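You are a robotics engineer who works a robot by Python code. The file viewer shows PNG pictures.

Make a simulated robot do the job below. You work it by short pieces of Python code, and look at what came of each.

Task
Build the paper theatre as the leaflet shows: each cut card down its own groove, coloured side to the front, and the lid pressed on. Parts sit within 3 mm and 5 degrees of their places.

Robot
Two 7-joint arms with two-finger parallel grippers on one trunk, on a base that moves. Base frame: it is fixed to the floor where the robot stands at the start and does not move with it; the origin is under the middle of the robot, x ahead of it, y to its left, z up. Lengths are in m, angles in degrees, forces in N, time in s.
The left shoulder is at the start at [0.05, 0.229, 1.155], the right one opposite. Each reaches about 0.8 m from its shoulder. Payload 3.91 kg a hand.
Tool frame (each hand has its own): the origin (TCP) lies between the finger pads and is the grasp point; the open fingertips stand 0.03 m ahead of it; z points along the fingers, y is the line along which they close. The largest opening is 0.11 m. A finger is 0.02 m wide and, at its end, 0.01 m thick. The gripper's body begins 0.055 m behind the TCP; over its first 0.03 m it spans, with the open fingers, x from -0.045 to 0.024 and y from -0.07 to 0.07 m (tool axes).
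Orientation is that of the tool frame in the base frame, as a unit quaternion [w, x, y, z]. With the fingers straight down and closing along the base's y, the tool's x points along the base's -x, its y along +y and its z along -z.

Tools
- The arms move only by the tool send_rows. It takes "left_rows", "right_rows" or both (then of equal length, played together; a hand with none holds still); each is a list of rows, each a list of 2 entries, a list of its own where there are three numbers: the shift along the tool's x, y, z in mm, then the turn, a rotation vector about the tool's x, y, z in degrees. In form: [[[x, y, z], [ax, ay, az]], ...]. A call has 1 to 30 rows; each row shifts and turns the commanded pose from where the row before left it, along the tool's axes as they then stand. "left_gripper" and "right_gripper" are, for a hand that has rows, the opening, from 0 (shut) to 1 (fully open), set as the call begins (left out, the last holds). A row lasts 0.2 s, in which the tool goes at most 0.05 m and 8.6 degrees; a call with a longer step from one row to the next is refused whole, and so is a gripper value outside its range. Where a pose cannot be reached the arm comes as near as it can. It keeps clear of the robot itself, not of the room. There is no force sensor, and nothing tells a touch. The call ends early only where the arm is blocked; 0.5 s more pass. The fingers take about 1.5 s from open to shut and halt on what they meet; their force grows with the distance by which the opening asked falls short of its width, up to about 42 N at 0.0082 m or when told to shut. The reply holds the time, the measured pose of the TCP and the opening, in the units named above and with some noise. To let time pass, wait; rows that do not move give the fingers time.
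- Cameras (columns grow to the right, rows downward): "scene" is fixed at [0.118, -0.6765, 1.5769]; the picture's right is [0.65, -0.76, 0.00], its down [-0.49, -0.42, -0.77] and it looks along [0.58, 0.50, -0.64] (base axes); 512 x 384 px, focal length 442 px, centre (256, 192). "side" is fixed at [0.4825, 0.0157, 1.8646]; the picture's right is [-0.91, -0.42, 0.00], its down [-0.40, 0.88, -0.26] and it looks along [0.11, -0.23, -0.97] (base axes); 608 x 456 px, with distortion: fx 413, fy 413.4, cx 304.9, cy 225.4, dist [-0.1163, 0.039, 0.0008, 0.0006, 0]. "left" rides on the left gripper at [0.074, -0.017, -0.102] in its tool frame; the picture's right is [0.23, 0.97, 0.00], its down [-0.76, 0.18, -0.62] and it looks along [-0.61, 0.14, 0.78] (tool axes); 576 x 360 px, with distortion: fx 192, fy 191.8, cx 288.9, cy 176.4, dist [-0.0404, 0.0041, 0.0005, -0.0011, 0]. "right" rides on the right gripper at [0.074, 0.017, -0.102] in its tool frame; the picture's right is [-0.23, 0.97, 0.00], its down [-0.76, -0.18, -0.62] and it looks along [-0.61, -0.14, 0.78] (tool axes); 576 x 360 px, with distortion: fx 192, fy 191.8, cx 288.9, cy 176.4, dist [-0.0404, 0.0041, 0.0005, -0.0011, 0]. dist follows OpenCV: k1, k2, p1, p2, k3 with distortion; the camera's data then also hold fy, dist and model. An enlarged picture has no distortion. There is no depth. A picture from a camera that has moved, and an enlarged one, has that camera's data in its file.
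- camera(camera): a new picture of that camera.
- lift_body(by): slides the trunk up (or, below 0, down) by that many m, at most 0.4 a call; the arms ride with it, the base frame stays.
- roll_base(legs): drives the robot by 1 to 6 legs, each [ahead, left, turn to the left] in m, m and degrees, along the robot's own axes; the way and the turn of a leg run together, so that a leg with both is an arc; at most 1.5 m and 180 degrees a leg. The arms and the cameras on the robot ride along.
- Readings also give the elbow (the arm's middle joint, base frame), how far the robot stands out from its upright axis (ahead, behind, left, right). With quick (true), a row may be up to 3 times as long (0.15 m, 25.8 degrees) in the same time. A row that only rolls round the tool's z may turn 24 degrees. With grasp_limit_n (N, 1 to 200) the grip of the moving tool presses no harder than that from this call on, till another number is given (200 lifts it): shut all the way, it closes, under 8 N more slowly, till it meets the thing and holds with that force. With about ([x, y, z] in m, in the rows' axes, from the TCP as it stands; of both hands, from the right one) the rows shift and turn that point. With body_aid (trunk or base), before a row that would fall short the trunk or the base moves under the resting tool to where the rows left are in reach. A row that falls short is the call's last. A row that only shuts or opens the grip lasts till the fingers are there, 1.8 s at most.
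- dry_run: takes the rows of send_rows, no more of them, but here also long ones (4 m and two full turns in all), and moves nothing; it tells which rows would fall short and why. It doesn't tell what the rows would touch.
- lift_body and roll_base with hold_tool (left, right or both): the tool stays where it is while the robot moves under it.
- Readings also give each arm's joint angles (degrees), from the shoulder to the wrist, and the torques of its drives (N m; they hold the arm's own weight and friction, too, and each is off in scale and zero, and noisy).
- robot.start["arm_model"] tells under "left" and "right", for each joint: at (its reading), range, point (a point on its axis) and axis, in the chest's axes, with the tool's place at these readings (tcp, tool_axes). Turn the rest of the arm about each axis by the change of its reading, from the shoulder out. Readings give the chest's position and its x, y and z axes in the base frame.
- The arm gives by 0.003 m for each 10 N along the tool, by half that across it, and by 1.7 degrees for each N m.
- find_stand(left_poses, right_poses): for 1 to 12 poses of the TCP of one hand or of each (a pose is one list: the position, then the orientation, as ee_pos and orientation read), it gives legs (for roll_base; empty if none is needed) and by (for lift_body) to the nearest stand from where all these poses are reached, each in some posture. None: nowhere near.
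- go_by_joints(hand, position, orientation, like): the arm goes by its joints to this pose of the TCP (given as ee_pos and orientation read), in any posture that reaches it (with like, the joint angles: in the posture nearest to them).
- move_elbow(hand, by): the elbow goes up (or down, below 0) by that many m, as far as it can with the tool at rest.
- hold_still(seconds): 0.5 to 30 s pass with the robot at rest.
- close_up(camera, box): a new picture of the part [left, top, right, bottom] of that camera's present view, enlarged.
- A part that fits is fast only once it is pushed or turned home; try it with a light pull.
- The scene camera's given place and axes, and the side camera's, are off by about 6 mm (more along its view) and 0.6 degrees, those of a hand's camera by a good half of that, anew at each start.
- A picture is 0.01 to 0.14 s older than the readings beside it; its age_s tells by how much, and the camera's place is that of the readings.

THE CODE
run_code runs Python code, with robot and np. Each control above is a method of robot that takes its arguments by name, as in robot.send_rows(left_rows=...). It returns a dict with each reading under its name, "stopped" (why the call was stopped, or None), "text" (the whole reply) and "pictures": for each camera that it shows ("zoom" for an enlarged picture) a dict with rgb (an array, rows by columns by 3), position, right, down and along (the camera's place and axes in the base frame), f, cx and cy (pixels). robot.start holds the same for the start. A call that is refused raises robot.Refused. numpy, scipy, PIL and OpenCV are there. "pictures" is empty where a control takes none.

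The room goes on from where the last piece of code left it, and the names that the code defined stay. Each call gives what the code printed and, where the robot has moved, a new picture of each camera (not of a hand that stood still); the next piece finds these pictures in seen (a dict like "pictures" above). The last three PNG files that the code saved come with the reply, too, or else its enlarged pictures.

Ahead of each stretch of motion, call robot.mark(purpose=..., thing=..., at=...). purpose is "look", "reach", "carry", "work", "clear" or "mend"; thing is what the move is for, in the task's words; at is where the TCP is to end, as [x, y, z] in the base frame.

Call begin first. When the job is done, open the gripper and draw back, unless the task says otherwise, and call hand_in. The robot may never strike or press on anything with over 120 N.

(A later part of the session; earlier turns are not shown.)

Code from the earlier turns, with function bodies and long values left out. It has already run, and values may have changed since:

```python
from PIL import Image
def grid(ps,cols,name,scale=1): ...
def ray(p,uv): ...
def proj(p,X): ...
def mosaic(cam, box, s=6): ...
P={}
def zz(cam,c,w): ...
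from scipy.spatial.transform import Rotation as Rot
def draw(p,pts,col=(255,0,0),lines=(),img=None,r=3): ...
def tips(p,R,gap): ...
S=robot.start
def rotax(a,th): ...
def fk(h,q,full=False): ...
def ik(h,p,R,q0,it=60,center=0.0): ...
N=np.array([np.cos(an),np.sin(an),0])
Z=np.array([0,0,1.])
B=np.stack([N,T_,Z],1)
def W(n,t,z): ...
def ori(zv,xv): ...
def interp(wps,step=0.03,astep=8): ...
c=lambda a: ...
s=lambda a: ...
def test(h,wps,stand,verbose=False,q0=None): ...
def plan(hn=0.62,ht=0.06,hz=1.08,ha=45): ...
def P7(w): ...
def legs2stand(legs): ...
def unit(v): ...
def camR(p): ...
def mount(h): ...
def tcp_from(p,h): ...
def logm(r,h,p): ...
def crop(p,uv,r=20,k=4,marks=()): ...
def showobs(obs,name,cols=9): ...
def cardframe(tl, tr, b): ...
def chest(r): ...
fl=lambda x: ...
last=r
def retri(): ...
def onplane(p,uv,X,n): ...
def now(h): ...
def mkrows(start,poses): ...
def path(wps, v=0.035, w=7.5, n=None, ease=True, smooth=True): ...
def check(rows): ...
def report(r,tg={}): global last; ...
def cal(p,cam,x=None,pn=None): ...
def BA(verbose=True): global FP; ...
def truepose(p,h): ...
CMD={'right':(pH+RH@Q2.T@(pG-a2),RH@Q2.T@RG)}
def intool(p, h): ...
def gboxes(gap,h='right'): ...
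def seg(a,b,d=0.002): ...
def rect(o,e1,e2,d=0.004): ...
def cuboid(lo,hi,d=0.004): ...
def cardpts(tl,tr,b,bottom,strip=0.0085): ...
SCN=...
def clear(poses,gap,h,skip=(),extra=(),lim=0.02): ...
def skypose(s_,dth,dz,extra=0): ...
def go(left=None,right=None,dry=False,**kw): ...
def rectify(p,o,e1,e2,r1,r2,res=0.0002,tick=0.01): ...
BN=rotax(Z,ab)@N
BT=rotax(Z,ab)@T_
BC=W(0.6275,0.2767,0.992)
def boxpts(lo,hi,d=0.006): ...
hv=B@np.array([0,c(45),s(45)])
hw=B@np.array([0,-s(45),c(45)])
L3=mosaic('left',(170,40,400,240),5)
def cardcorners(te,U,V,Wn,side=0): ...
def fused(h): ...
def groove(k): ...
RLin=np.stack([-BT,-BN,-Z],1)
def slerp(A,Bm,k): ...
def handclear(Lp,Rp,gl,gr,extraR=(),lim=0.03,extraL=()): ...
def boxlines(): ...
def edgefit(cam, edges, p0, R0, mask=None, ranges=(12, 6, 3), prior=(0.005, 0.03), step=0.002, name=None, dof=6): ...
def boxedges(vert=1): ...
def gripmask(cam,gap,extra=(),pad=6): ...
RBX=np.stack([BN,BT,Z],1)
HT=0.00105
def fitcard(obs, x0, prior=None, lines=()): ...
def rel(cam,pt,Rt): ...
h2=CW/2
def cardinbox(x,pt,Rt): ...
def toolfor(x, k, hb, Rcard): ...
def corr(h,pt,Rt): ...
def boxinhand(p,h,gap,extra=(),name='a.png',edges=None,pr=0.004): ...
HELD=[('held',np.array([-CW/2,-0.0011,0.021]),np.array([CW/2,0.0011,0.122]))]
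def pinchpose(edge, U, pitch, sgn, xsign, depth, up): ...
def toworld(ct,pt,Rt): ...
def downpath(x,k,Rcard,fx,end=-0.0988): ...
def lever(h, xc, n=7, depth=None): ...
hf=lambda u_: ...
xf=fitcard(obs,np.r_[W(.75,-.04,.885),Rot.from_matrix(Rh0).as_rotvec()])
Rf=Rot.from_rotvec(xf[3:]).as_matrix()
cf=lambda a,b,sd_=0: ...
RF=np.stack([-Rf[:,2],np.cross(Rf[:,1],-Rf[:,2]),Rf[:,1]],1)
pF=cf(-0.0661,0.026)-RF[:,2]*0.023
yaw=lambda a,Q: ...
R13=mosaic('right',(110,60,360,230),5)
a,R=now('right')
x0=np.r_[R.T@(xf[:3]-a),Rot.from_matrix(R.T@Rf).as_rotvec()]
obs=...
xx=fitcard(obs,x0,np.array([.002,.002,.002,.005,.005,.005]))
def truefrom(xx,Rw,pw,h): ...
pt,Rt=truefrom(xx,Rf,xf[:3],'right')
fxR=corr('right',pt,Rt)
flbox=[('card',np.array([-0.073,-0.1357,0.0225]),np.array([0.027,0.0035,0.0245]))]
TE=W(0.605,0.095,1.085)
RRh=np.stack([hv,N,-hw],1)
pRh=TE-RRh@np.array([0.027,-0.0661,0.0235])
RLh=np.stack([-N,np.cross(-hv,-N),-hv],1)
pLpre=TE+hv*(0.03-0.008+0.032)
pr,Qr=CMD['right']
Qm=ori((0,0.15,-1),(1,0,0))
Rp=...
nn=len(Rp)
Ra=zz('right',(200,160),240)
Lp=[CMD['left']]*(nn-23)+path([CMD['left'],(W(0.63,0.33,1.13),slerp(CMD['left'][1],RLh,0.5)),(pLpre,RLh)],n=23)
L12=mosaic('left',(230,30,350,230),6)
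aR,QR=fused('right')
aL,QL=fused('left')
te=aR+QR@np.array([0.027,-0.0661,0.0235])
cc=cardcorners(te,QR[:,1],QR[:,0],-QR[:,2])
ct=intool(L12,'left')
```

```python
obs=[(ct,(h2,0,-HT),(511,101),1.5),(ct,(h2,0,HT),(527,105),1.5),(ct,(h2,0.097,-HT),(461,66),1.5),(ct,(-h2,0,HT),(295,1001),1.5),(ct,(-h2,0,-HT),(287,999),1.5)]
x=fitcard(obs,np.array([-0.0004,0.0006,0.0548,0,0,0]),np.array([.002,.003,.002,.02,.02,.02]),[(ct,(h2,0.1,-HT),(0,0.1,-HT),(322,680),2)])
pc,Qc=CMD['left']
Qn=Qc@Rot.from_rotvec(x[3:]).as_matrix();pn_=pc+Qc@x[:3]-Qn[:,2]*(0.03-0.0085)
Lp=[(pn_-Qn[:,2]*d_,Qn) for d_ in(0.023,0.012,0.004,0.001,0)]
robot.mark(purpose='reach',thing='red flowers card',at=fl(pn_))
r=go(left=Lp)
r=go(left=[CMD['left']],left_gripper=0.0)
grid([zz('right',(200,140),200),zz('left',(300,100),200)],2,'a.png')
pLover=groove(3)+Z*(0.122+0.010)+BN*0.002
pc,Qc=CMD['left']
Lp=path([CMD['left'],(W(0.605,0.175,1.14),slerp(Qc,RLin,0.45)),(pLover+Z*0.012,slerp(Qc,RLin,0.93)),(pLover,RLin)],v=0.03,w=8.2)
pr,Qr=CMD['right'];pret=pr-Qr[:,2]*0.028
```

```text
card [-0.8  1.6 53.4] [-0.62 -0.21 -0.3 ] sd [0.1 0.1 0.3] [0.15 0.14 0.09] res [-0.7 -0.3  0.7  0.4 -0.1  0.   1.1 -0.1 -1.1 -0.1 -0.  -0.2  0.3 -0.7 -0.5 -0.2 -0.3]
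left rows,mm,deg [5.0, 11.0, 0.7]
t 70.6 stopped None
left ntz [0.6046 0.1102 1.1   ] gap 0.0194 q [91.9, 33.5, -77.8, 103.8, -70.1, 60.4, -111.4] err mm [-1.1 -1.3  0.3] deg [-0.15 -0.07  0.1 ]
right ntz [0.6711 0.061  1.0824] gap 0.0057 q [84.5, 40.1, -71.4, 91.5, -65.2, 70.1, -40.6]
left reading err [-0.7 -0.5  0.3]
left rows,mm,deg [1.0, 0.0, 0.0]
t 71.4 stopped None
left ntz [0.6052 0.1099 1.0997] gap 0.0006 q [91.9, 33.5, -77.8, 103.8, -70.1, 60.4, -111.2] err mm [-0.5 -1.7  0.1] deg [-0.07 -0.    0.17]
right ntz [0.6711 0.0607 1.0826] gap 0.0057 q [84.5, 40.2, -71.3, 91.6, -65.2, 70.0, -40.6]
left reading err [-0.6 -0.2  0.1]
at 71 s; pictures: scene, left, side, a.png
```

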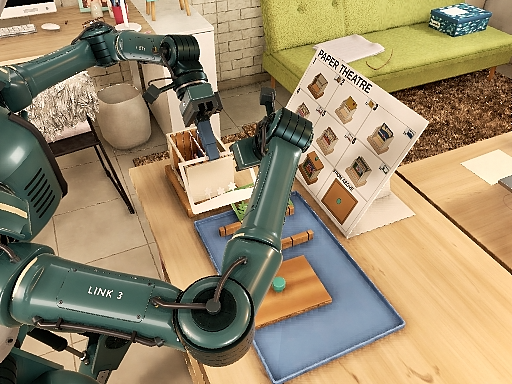

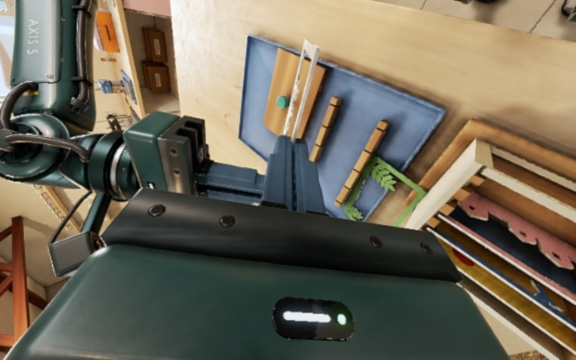

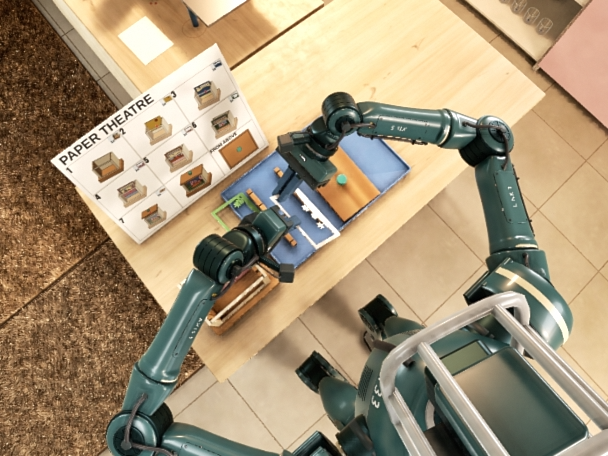

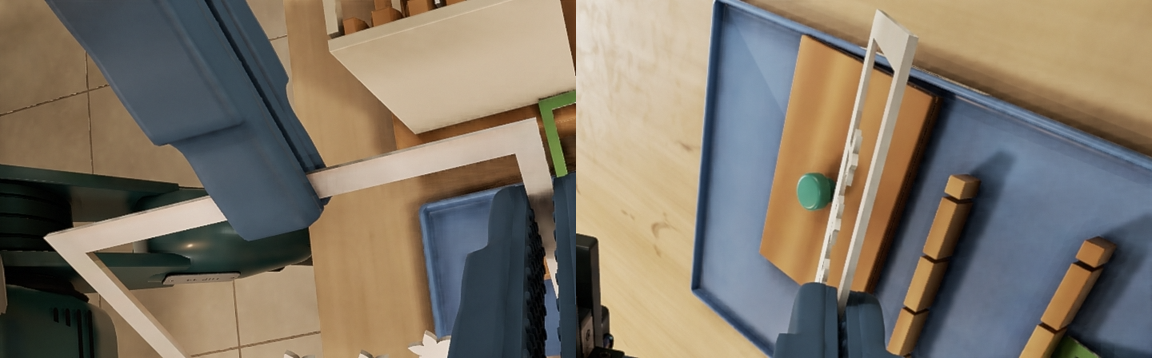

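```python
lU=unit((P['l_2']-P['l_1'])*[1,1,0]);lV=np.cross(Z,lU)
LC=(P['l_2']+P['l_3'])/2;print(B.T@LC,B.T@P['knob'])
RLid=np.stack([lV,lU,-Z],1);pLidh=LC*[1,1,0]+Z*0.985
Rp=path([(pret,Qr),(W(0.665,-0.045,1.06),slerp(Qr,RLid,0.55)),(pLidh,RLid)],n=len(Lp))
clear(Lp,0.001,'left',extra=HELD);clear(Rp,0.04,'right');handclear(Lp,Rp,0.001,0.03,extraL=HELD)
print(robot.dry_run(left_rows=mkrows(CMD['left'],[CMD['left']]+Lp),right_rows=mkrows(CMD['right'],[(pret,Qr)]+Rp))['text'])
robot.mark(purpose='clear',thing='red flowers card',at=fl(pret))
r=go(right=[CMD['right']],right_gripper=0.13)
r=go(right=[(pr-Qr[:,2]*0.014,Qr),(pret,Qr)])
robot.mark(purpose='carry',thing='red flowers card',at=fl(pLover))
r=go(left=Lp,right=Rp,right_gripper=0.4)
L13=mosaic('left',(190,5,380,195),6)
pt,Rt=boxinhand(L13,'left',0.001,HELD,pr=0.001)
cen=groove(3)+Z*0.04
sc5=zz('scene',proj(S['pictures']['scene'],cen)[0],110);sd5=zz('side',proj(S['pictures']['side'],cen)[0],130)
grid([sc5,sd5],2,'b.png')
```

```text
[ 0.6536 -0.0973  0.8776] [ 0.6533 -0.097   0.898 ]
held-box: 9.0mm@13

hands: Lheld-Rfinger-1: 29.6mm@0
every row is in reach
right rows,mm,deg [1.0, 0.0, 0.0]
t 72.0 stopped None
left ntz [0.6059 0.1103 1.1007] gap 0.0006 q [91.9, 33.5, -77.8, 103.8, -70.1, 60.4, -111.4]
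right ntz [0.6711 0.0615 1.0813] gap 0.0148 q [84.4, 40.3, -71.4, 91.7, -65.3, 69.9, -40.7] err mm [ 0.   2.2 -1.2] deg [ 0.05  0.13 -0.1 ]
right reading err [ 0.4  0.4 -2.2]
right rows,mm,deg [2.0, 14.0, 0.0]
t 72.8 stopped None
left ntz [0.6058 0.1103 1.1004] gap 0.0006 q [91.9, 33.5, -77.8, 103.8, -70.1, 60.4, -111.4]
right ntz [0.6725 0.0394 1.1019] gap 0.0148 q [85.9, 42.1, -69.7, 90.6, -63.1, 73.3, -41.8] err mm [ 1.4 -0.1 -0.4] deg [ 0.11  0.13 -0.15]
right reading err [ 2.5  0.1 -1.2]
left rows,mm,deg [14.0, 22.6, 7.8]
right rows,mm,deg [14.0, 17.7, 3.6]
t 76.0 stopped None
left ntz [0.6091 0.2762 1.1241] gap 0.0006 q [118.1, 37.0, -97.5, 98.9, -66.5, 96.0, -28.0] err mm [-2.4 -0.3  0.1] deg [-0.09 -0.06  0.06]
right ntz [ 0.6539 -0.096   0.9859] gap 0.0436 q [91.1, 47.2, -87.8, 97.3, -88.7, 92.9, -37.0] err mm [0.3 1.3 0.9] deg [0.03 0.15 0.26]
left reading err [-3.5  0.  -0.6]
right reading err [2.2 2.7 0. ]
edgefit n 389 med 0.44 per edge [0.7, -1.1, -0.0, 0.3, -0.3, 0.4, 0.3, -0.4]
tool (by box) - cmd: mm [-5.1 -0.9  0.6] deg [-0.1  -0.07 -0.17]
at 76 s; pictures: scene, right, left, side, a.png, b.png
```

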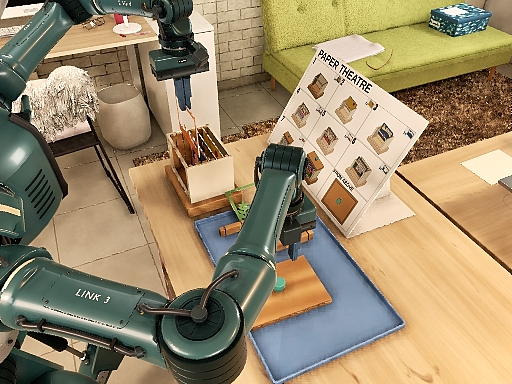

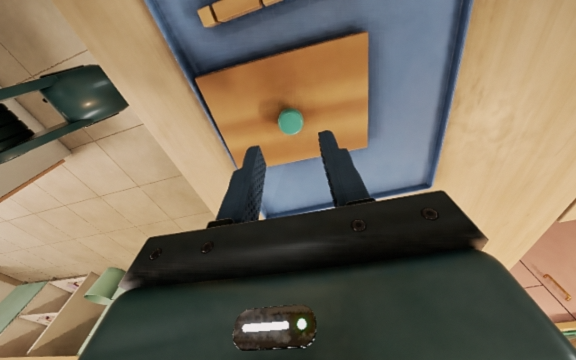

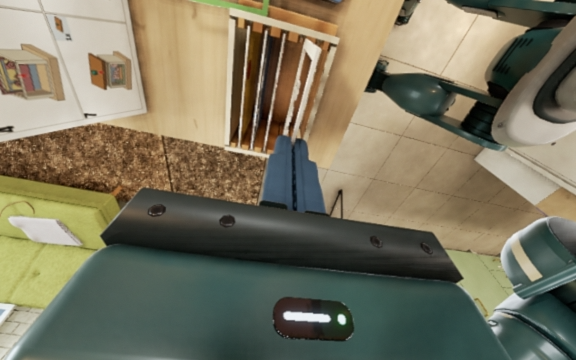

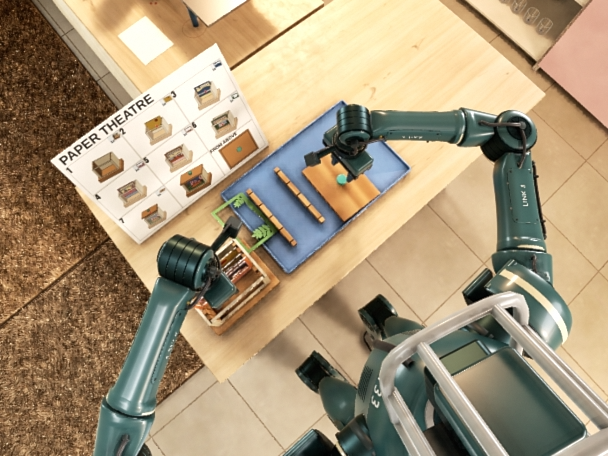

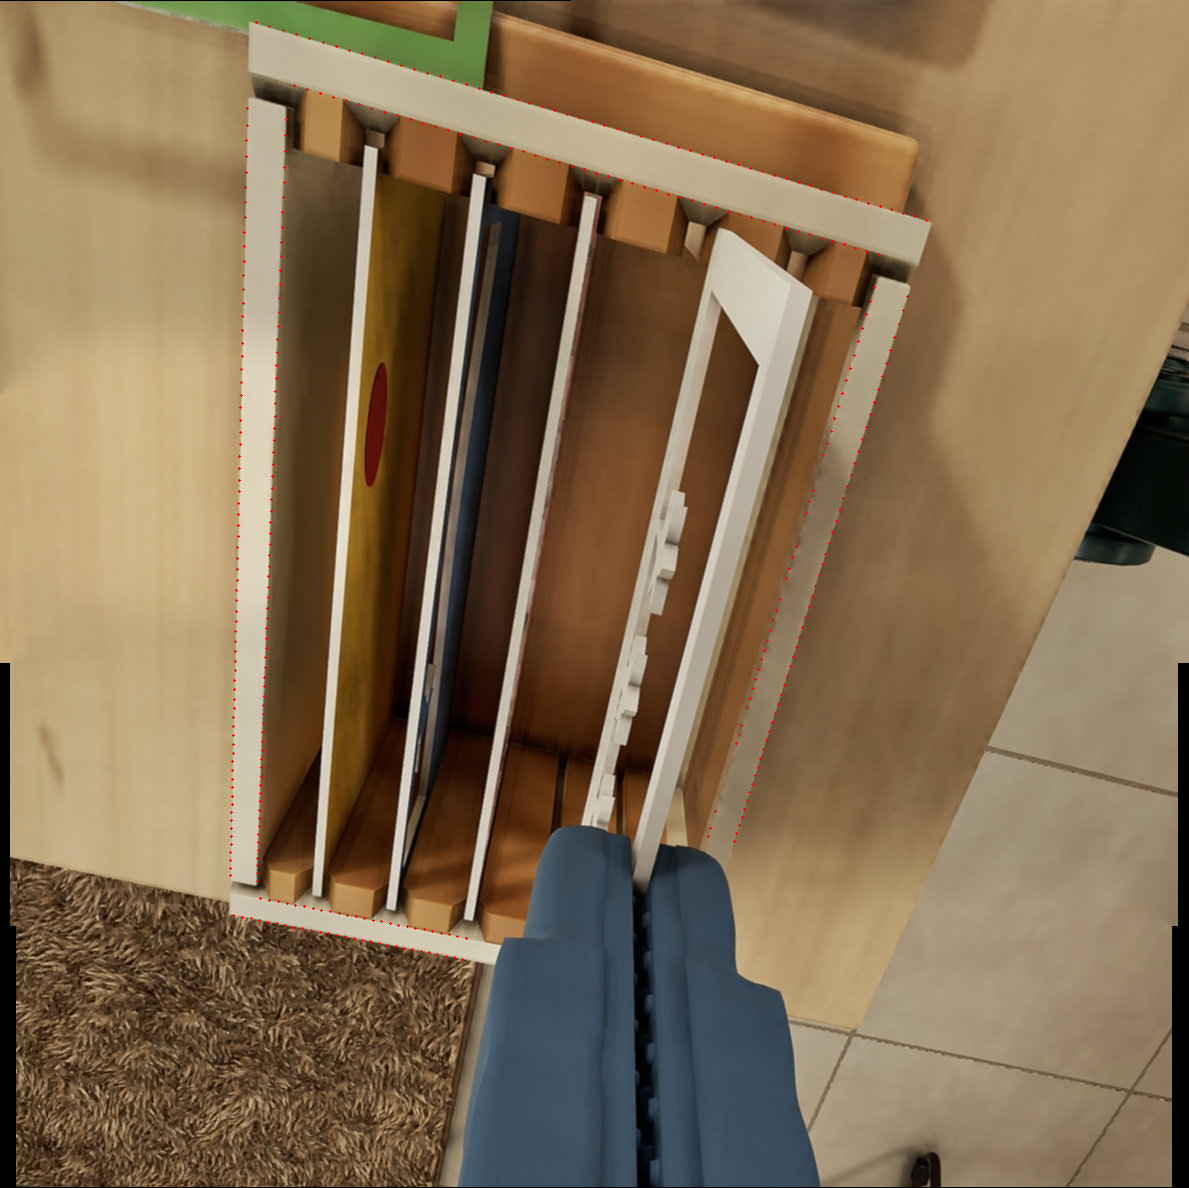

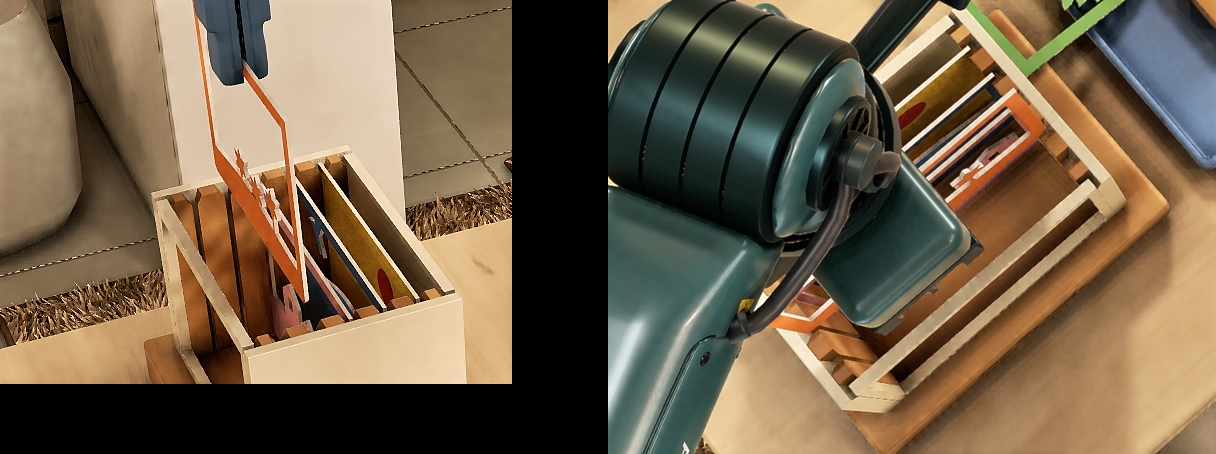

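```python
ct=intool(L13,'left')
obs=[(ct,(h2,0,-HT),(792,285),2),(ct,(h2,0,HT),(813,291),1),(ct,(h2,0.097,-HT),(721,229),1.5)]
lines=[(ct,(h2,0.1,-HT),(0,0.1,-HT),(582,824),1),(ct,(h2,0,HT),(0,0,HT),(660,843),1)]
showobs([[L13,'left','c',o[2],1] for o in obs]+[[L13,'left','l',o[3],1] for o in lines],'a.png')
x=fitcard(obs,np.array([0,0,0.0205,0,0,0]),np.array([.003,.001,.0015,.02,.01,.01]),lines)
Cn=cardinbox(x,pt,Rt)
cb=toworld(ct,pt,Rt)
for nm,uvs in [('sky',[(371,147),(318,895)]),('blue',[(479,176),(392,909)]),('houses',[(590,195),(469,920)])]:
    print(nm,[((onplane(cb,uv,BC,Z)-BC)@RBX*1000).round(1) for uv in uvs])
for cm,nm,pts in[(sc5,'scene',[((287,122),0),((305,301),3)]),(sd5,'side',[((404,90),0)])]:
    for uv,i in pts:
        X=Cn[i]+(Z*0.003 if i>=2 else 0);o,d=ray(cal(cm,nm),uv);e=(o+d*((X-o)@d))-X;print(nm,i,'seen - model',(B.T@e*1000).round(1))
    pb,Rb=edgefit(cal(cm,nm),boxedges(),BC,RBX,ranges=(5,3),prior=(0.002,0.003));print(nm,'box shift',(B.T@(pb-BC)*1000).round(1))
```

```text
card [-0.2 -0.  20.6] [-0.17  0.41 -0.07] sd [0.1 0.2 1.4] [0.12 0.11 0.11] res [-0.6 -0.2  0.5  0.1 -0.4  0.1  0.3 -0.3 -0.1 -0.   0.1 -0.2  0.7 -0.1]
corners in box axes (mm)
 [[-21.2 -70.2 112.6]
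 [-21.   69.  111.3]
 [-21.2  68.1  11.4]
 [-21.4 -71.1  12.6]]
sky [array([ 35.6, -68.6,   0. ]), array([35. , 69.7,  0. ])]
blue [array([ 18.3, -68.8,   0. ]), array([17.9, 69.5,  0. ])]
houses [array([  0.4, -70.4,   0. ]), array([-0.1, 68.5,  0. ])]
scene 0 seen - model [0.7 0.6 1.3]
scene 3 seen - model [0.2 1.  1.4]
edgefit n 416 med 0.24 per edge [0.4, -0.4, 0.5, -0.0, -0.0, -0.0, 0.1, 0.0]
scene box shift [ 0.5  1.9 -0.5]
side 0 seen - model [2.3 2.3 0.5]
edgefit n 383 med 0.38 per edge [0.2, -0.2, 1.8, -0.3, -0.3, 0.4, -0.2, -0.3]
side box shift [1.  1.5 0.7]
at 76 s; pictures: a.png
```

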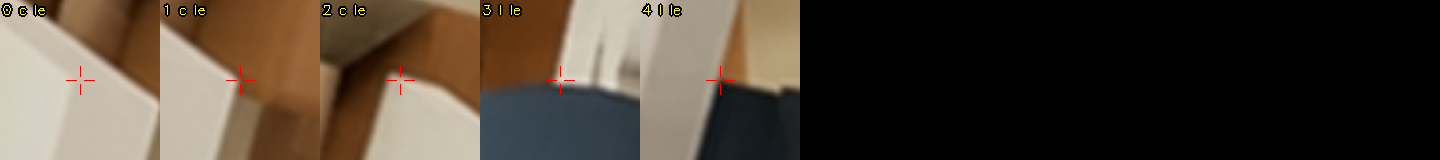

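```python
fx=corr('left',pt,Rt)
Lp=downpath(x,3,RLin,fx);Lp=[fx(toolfor(x,3,0.0095,RLin))]+Lp
Lp=[(p_-BT*0.0003-BN*0.0003,R_) for p_,R_ in Lp]
robot.mark(purpose='carry',thing='red flowers card',at=fl(Lp[-1][0]))
r=go(left=Lp)
if not r['stopped']: r=go(left=[CMD['left']],left_gripper=0.055)
L14=mosaic('left',(200,0,400,160),5);Image.fromarray(L14['rgb']).save('b.png')
sg1=zz('side',(243,222),101);sg2=zz('scene',(258,200),90)
gp=[P[k] for k in('g_tl','g_tr','g_br')]
grid([draw(cal(sg1,'side'),gp),draw(cal(sg2,'scene'),gp)],2,'a.png')
```

```text
left rows,mm,deg [12.0, 19.0, 0.5]
t 78.7 stopped None
left ntz [0.6125 0.2757 1.0125] gap 0.0006 q [108.0, 38.0, -103.8, 104.7, -77.3, 84.6, -25.2] err mm [-1.8 -0.9 -0.7] deg [ 0.07 -0.02  0.1 ]
right ntz [ 0.6537 -0.0959  0.9862] gap 0.0436 q [91.0, 47.2, -87.8, 97.3, -88.7, 92.8, -37.0]
left reading err [-1.9 -0.8 -0.8]
left rows,mm,deg [1.0, 0.0, 0.0]
t 79.2 stopped None
left ntz [0.6135 0.2754 1.0128] gap 0.0053 q [108.0, 37.9, -103.8, 104.5, -77.3, 84.6, -25.3] err mm [-0.8 -1.3 -0.4] deg [-0.02  0.01  0.03]
right ntz [ 0.654  -0.096   0.9862] gap 0.0436 q [91.0, 47.2, -87.8, 97.2, -88.7, 92.9, -37.0]
left reading err [ 0.2 -1.2 -0.4]
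at 79 s; pictures: scene, left, side, b.png, a.png
```

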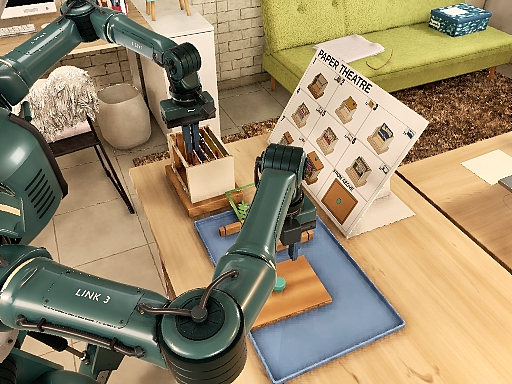

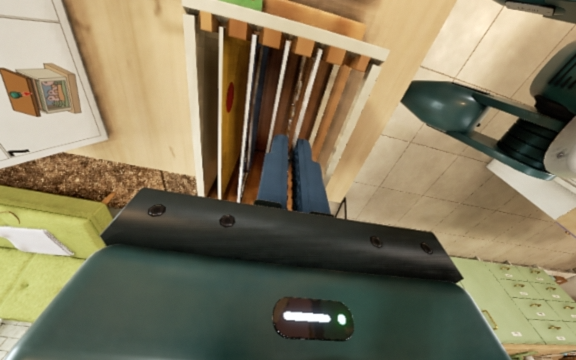

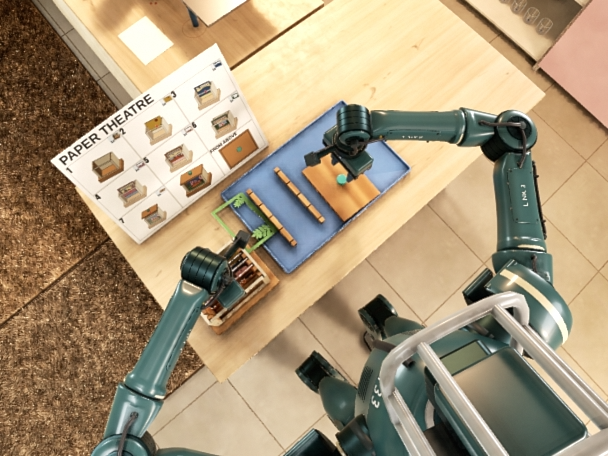

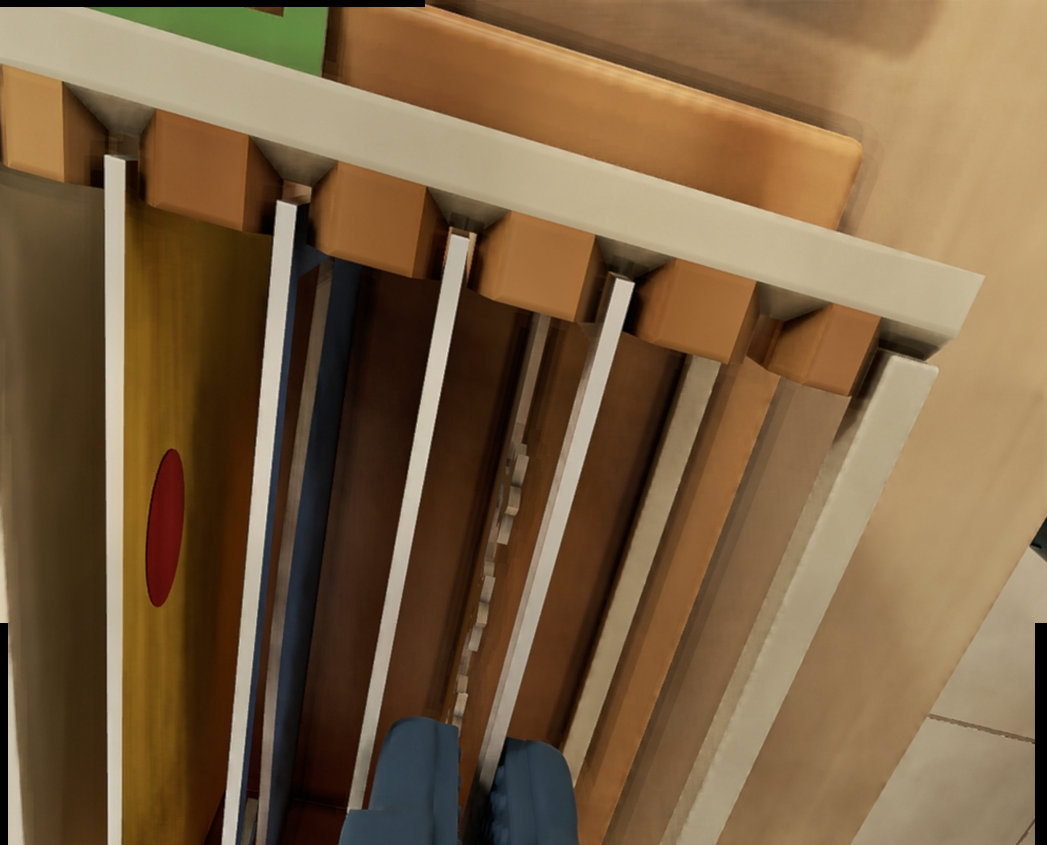

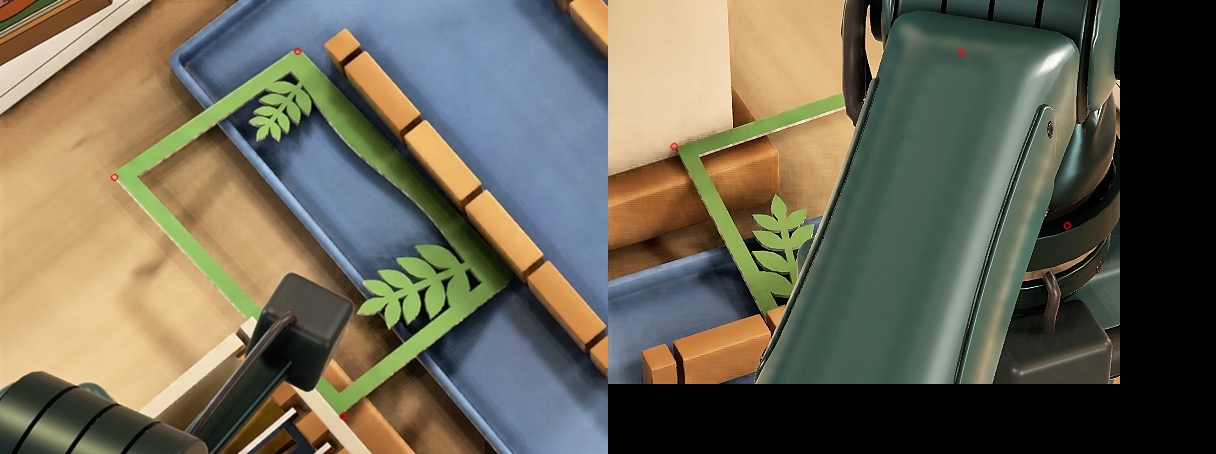

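```python
gU=unit(P['g_tr']-P['g_tl']);gE=(P['g_tl']+P['g_tr'])/2+gU*0.030-Z*0.0018
pGg,RGg=pinchpose(gE,gU,50,-1,1,0.012,0.0018);print(B.T@pGg,(B.T@RGg).round(2))
pGpre=pGg-RGg[:,2]*0.045
pc,Qc=CMD['left']
Lp=[(pc+Z*0.008,Qc),(pc+Z*0.022,Qc)]+path([(pc+Z*0.022,Qc),(pc+Z*0.05+N*0.01,slerp(Qc,RGg,0.1)),(W(0.72,0.265,1.06),slerp(Qc,RGg,0.6)),(W(0.757,0.255,1.0),slerp(Qc,RGg,0.92)),(pGpre,RGg)],v=0.025,w=8.2)
clear(Lp[1:]+[(pGg,RGg)],0.015,'left',lim=0.03)
go(left=Lp+[(pGg,RGg)],dry=True)
q=np.array(last['left_joint angles']);cp,Rc=chest(last);worst=[]
for p_,R_ in Lp+[(pGg,RGg)]:
    q,e,a_=ik('left',Rc.T@(p_-cp),Rc.T@R_,q);pts=fk('left',q,True)[2]@Rc.T+cp
    fa=seg(pts[3],pts[5],0.01);worst.append(np.linalg.norm(fa[:,None]-SCN['box'][None,::3],axis=2).min())
print(q,e,np.round(worst,3),B.T@pts[3],B.T@pts[5])
```

```text
[0.7563 0.2123 0.911 ] [[ 1.    0.05  0.03]
 [ 0.06 -0.76 -0.64]
 [-0.01  0.64 -0.77]]
wrist-box: -8.7mm@17; finger+1-green: 2.9mm@17; finger-1-green: 5.7mm@17; finger+1-box: 12.1mm@0; finger-1-box: 12.2mm@0; finger-1-table: 15.7mm@17; body-box: 19.7mm@16
left rows,mm,deg [19.0, 45.0, 7.6]
every row is in reach
[  85.4333   27.9043 -101.3918   63.3214  -49.487    55.4443   22.4969] 3.6296534158433993e-07 [0.218 0.232 0.247 0.257 0.255 0.252 0.249 0.246 0.242 0.237 0.231 0.218 0.2   0.18  0.16  0.138 0.12  0.113 0.08 ] [0.5007 0.4857 1.1278] [0.7505 0.3342 1.0566]
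at 79 s; pictures: scene, side
```

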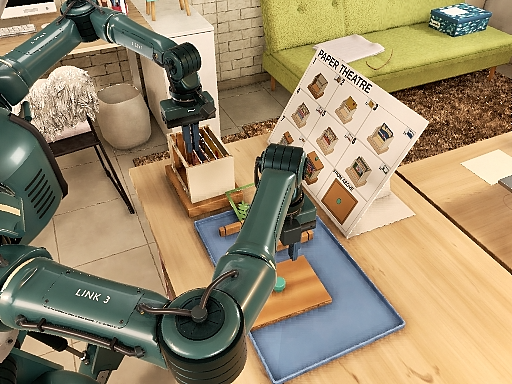

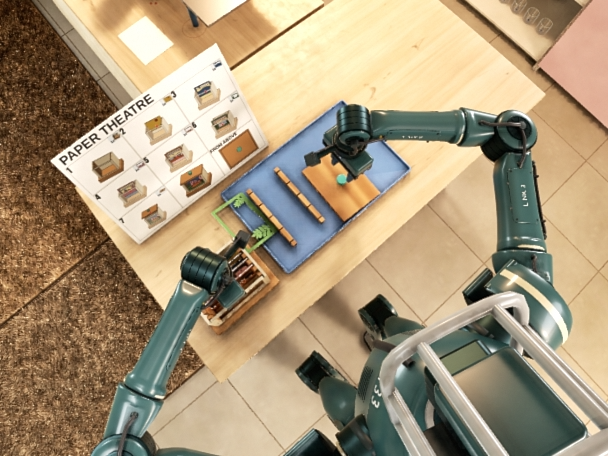

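```python
def wire(p,cam,pose_,boxes,cols):
    im=p['rgb'].copy();cm=cal(p,cam)
    for (lo,hi),col in zip(boxes,cols):
        Xc=np.array([[a,b,c_] for a in(lo[0],hi[0]) for b in(lo[1],hi[1]) for c_ in(lo[2],hi[2])])
        im=draw(cm,pose_[0]+Xc@pose_[1].T,col=col,lines=[(0,1),(2,3),(4,5),(6,7),(0,2),(1,3),(4,6),(5,7),(0,4),(1,5),(2,6),(3,7)],img=im,r=1)
    return im
bxs=[([-0.024,-0.055,-0.10],[0.024,0.055,-0.055]),([-0.048,-0.015,-0.105],[-0.024,0.015,-0.06]),([-0.045,-0.045,-0.16],[0.045,0.045,-0.105])]
cols=[(255,0,0),(255,255,0),(0,255,255)]
aL,QL=now('left');aR,QR=now('right')
ims=[]
for h_,ps_ in(('left',(aL,QL)),('right',(aR,QR))):
    for cam in('scene','side'):
        p=zz(cam,proj(S['pictures'][cam],ps_[0]-ps_[1][:,2]*0.12)[0],150 if cam=='scene' else 130);ims.append(wire(p,cam,ps_,bxs,cols))
grid(ims,2,'a.png')
p3=(W(0.6639,0.0462,1.0664),np.stack([N,-hv,-hw],1))
Image.fromarray(wire(L3,'left',p3,bxs,cols)[150:800,:700]).save('b.png')
```

```text
at 79 s; pictures: a.png, b.png
```

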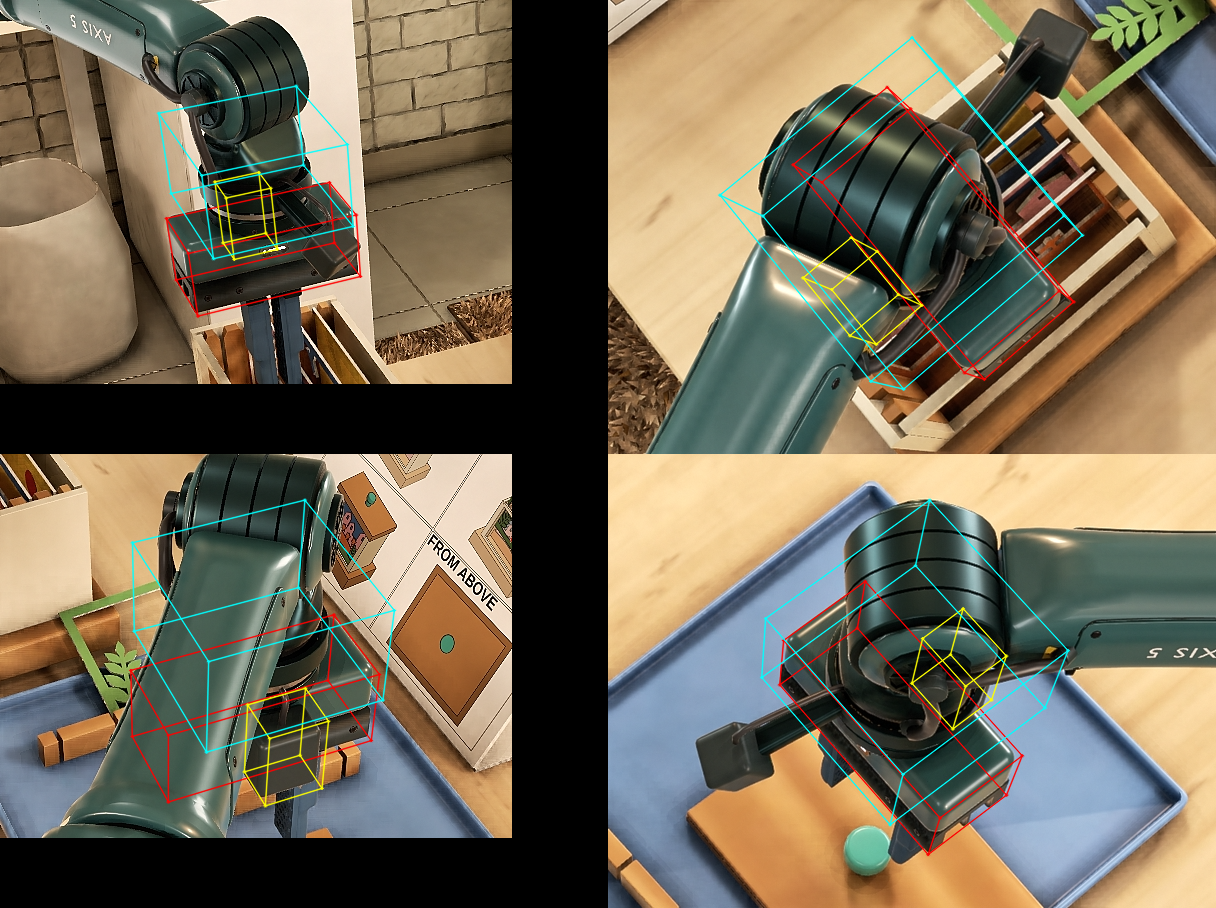

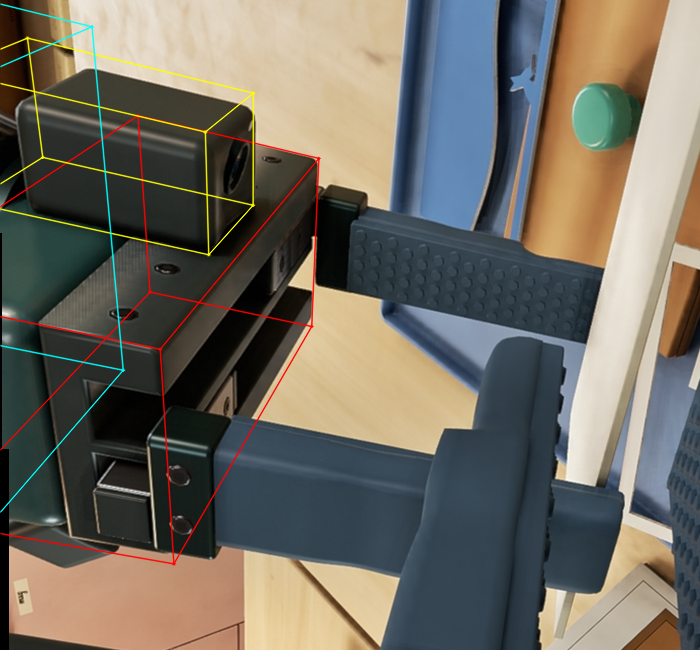

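```python
_gb=gboxes
def gboxes(gap,h='right'):
    return [(n_,np.array([-0.052,lo[1],lo[2]]) if n_=='wrist' else lo,hi) for n_,lo,hi in _gb(gap,h)]
gE=(P['g_tl']+P['g_tr'])/2+gU*0.033-Z*0.0018
pGg,RGg=pinchpose(gE,gU,50,-1,1,0.012,0.0028);pGpre=pGg-RGg[:,2]*0.04
Lp=[(pc+Z*0.008,Qc),(pc+Z*0.022,Qc)]+path([(pc+Z*0.022,Qc),(pc+Z*0.05+N*0.01,slerp(Qc,RGg,0.1)),(W(0.725,0.265,1.06),slerp(Qc,RGg,0.6)),(W(0.762,0.255,1.0),slerp(Qc,RGg,0.92)),(pGpre,RGg)],v=0.025,w=8.2)
clear(Lp[1:]+[(pGg,RGg)],0.015,'left',lim=0.03)
robot.mark(purpose='reach',thing='green fern card',at=fl(pGg))
r=go(left=Lp)
L15=mosaic('left',(200,20,380,210),6)
gV=unit(P['g_br']-P['g_tr']);gV=unit(gV-gU*(gV@gU));Rg0=np.stack([gU,np.cross(gV,gU),gV],1);tg0=(P['g_tl']+P['g_tr'])/2-Rg0[:,1]*HT;print(B.T@Rg0)
cg=lambda a,b,sd_=0:tg0+Rg0@np.array([a,sd_,b])
cn=[cg(a,b,HT) for a,b in[(-h2,0),(h2,0),(h2,.097),(-h2,.097)]];print(proj(cal(L15,'left'),np.array(cn)))
Image.fromarray(draw(cal(L15,'left'),cn)).save('a.png')
```

```text
finger+1-green: 3.9mm@17; finger-1-green: 4.7mm@17; finger+1-box: 12.1mm@0; finger-1-box: 12.2mm@0; finger-1-table: 16.3mm@17; wrist-box: 16.4mm@16; body-box: 22.9mm@16
left rows,mm,deg [18.0, 23.0, 7.7]
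t 83.3 stopped None
left ntz [0.7578 0.2358 0.9427] gap 0.0053 q [87.7, 31.4, -99.8, 64.9, -49.7, 59.2, 22.6] err mm [-0.3 -1.6  0.4] deg [-0.   -0.07 -0.13]
right ntz [ 0.654  -0.0959  0.9862] gap 0.0436 q [90.7, 47.2, -88.0, 97.3, -89.0, 92.5, -37.0]
left reading err [-0.7 -0.5  1.2]
[[ 0.9981  0.0274  0.0549]
 [ 0.0604 -0.2818 -0.9576]
 [-0.0108  0.9591 -0.2829]]
[[ 427.5758 1169.1919]
 [ 597.6883  454.2598]
 [ 857.5387  409.0551]
 [ 655.0772  969.9373]]
at 83 s; pictures: scene, left, side, a.png
```

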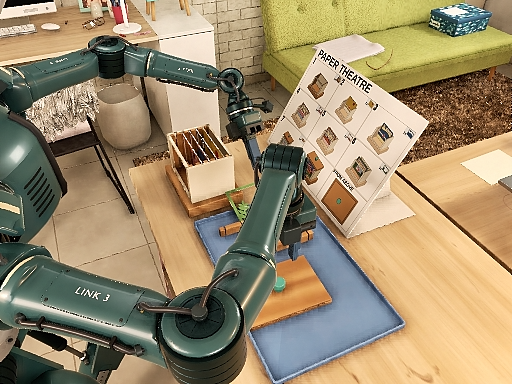

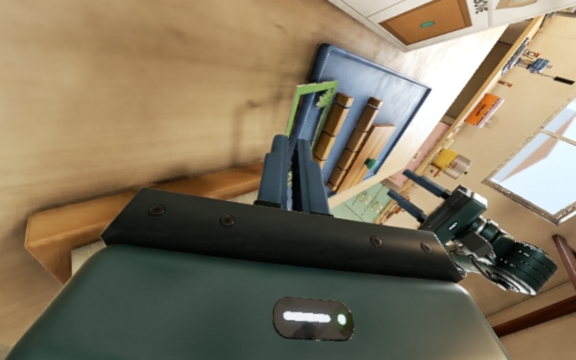

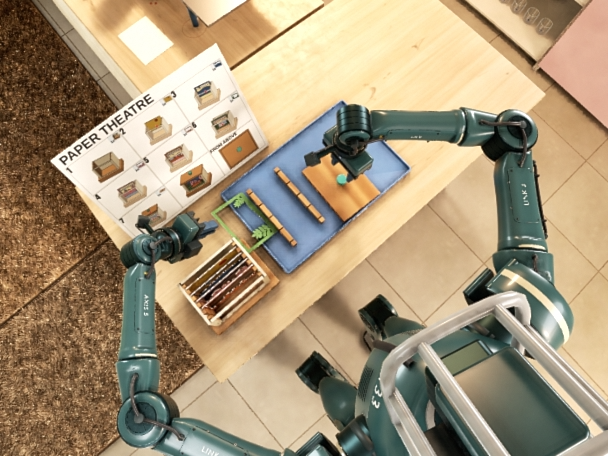

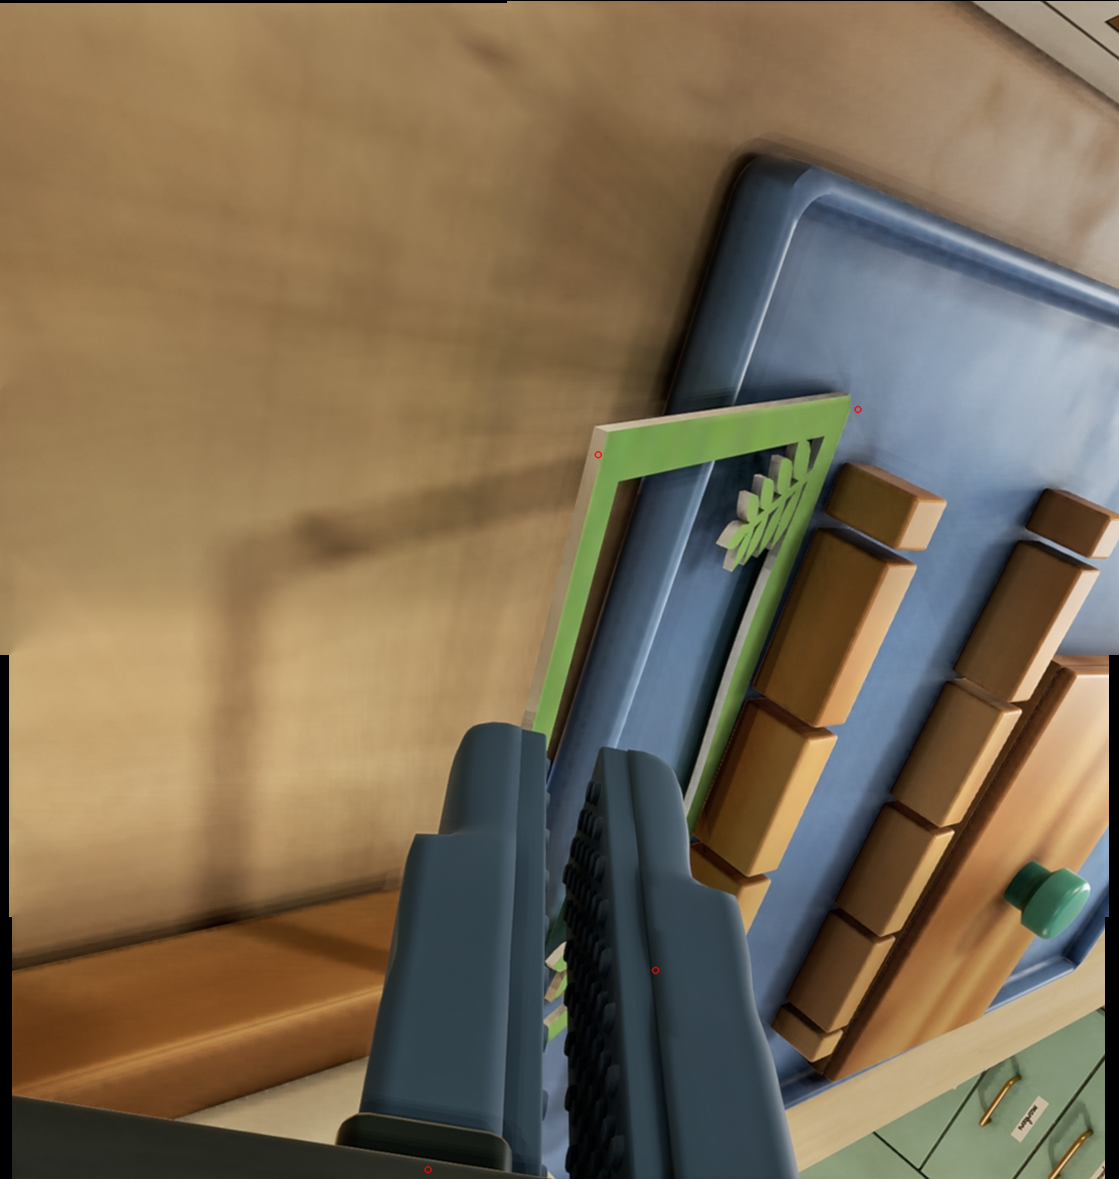

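```python
sg1=zz('side',(243,222),101);sg2=zz('scene',(245,200),85)
a,R=fused('left');ct=intool(L15,'left')
cD=rel(cal(sg1,'side'),a,R);cS=rel(cal(sg2,'scene'),a,R)
obs=[(ct,(h2,0,HT),(607,432),1.5),(ct,(h2,0,-HT),(595,427),1.5),(ct,(h2,.097,HT),(850,397),2),(ct,(.0627,.007,HT),(617,481),1.5)]
lines=[(ct,(h2,0,HT),(0,0,HT),(532,725),1.5),(ct,(h2,0,-HT),(0,0,-HT),(522,722),2),(ct,(h2,.1,HT),(0,.1,HT),(696,825),3)]
x0=np.r_[R.T@(tg0-a),Rot.from_matrix(R.T@Rg0).as_rotvec()];print(x0[:3]*1000,np.degrees(x0[3:]))
xg=fitcard(obs,x0,np.array([.003,.003,.003,.02,.02,.02]),lines)
Rx=Rot.from_rotvec(xg[3:]).as_matrix()
cn=[a+R@(xg[:3]+Rx@np.array([a_,HT,b])) for a_,b in[(-h2,0),(h2,0),(h2,.097),(-h2,.097)]];print(np.array(cn)@B)
grid([draw(cal(sg1,'side'),cn),draw(cal(sg2,'scene'),cn)],2,'a.png')
showobs([[L15,'left','c',o[2],1] for o in obs]+[[L15,'left','l',o[3],1] for o in lines],'b.png')
```

```text
[-32.4763  -3.7016  57.1206] [-33.5934   0.0469  -0.1718]
card [-30.4  -4.2  59.2] [-32.3   -0.43   0.62] sd [0.5 0.3 2.5] [0.33 0.26 0.26] res [ 0.   0.2 -0.9 -0.2  0.1  0.1  0.8 -0.   0.4 -0.6  0.1  0.7 -0.2  0.7  1.1 -0.4  0.7]
[[0.6593 0.1962 0.8966]
 [0.7984 0.2026 0.896 ]
 [0.8025 0.1103 0.8665]
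 [0.6635 0.1039 0.8671]]
at 83 s; pictures: a.png, b.png
```

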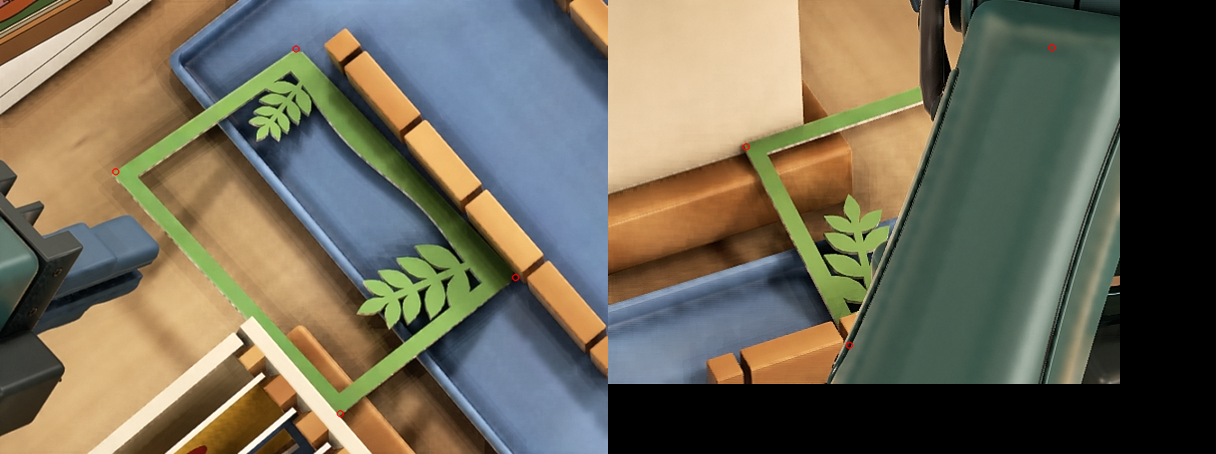

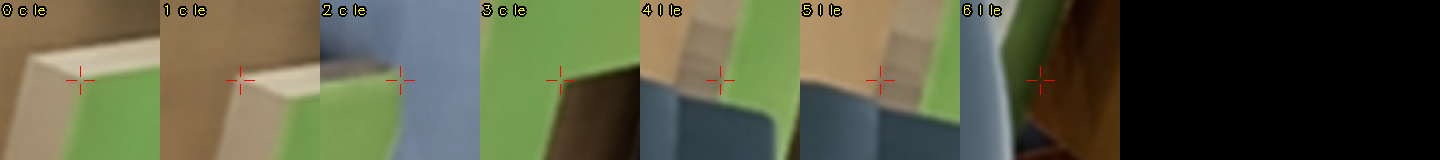

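```python
pc,Qc=CMD['left']
ux=Rx[:,0];dR=Rot.align_vectors([ux],[[1,0,0]])[0].as_matrix();Qn=Qc@dR
e_=xg[:3]+ux*0.0325;pn_=pc+Qc@e_-Qn@np.array([0,-0.0018,0.018]);print(B.T@(pn_-pGg)*1000)
Lp=[(pn_-Qn[:,2]*d_,Qn) for d_ in(0.038,0.032,0.025,0.018,0.011,0.005,0.0015,0)]
r=go(left=Lp,left_gripper=0.135)
L16=mosaic('left',(240,40,380,200),6);Image.fromarray(L16['rgb']).save('a.png')
grid([zz('side',(205,240),130),zz('scene',(235,155),130)],2,'b.png')
```

```text
[ 2.0443  0.7629 -2.3177]
left rows,mm,deg [8.0, 7.0, 0.7]
t 85.2 stopped None
left ntz [0.7592 0.2117 0.909 ] gap 0.0144 q [83.9, 27.0, -99.8, 61.1, -50.4, 56.6, 21.0] err mm [-2.2 -0.8 -0.3] deg [ 0.    0.16 -0.  ]
right ntz [ 0.6541 -0.0959  0.9861] gap 0.0436 q [90.7, 47.2, -88.0, 97.3, -89.0, 92.5, -37.0]
left reading err [-1.5 -0.  -1.2]
at 85 s; pictures: scene, left, side, a.png, b.png
```

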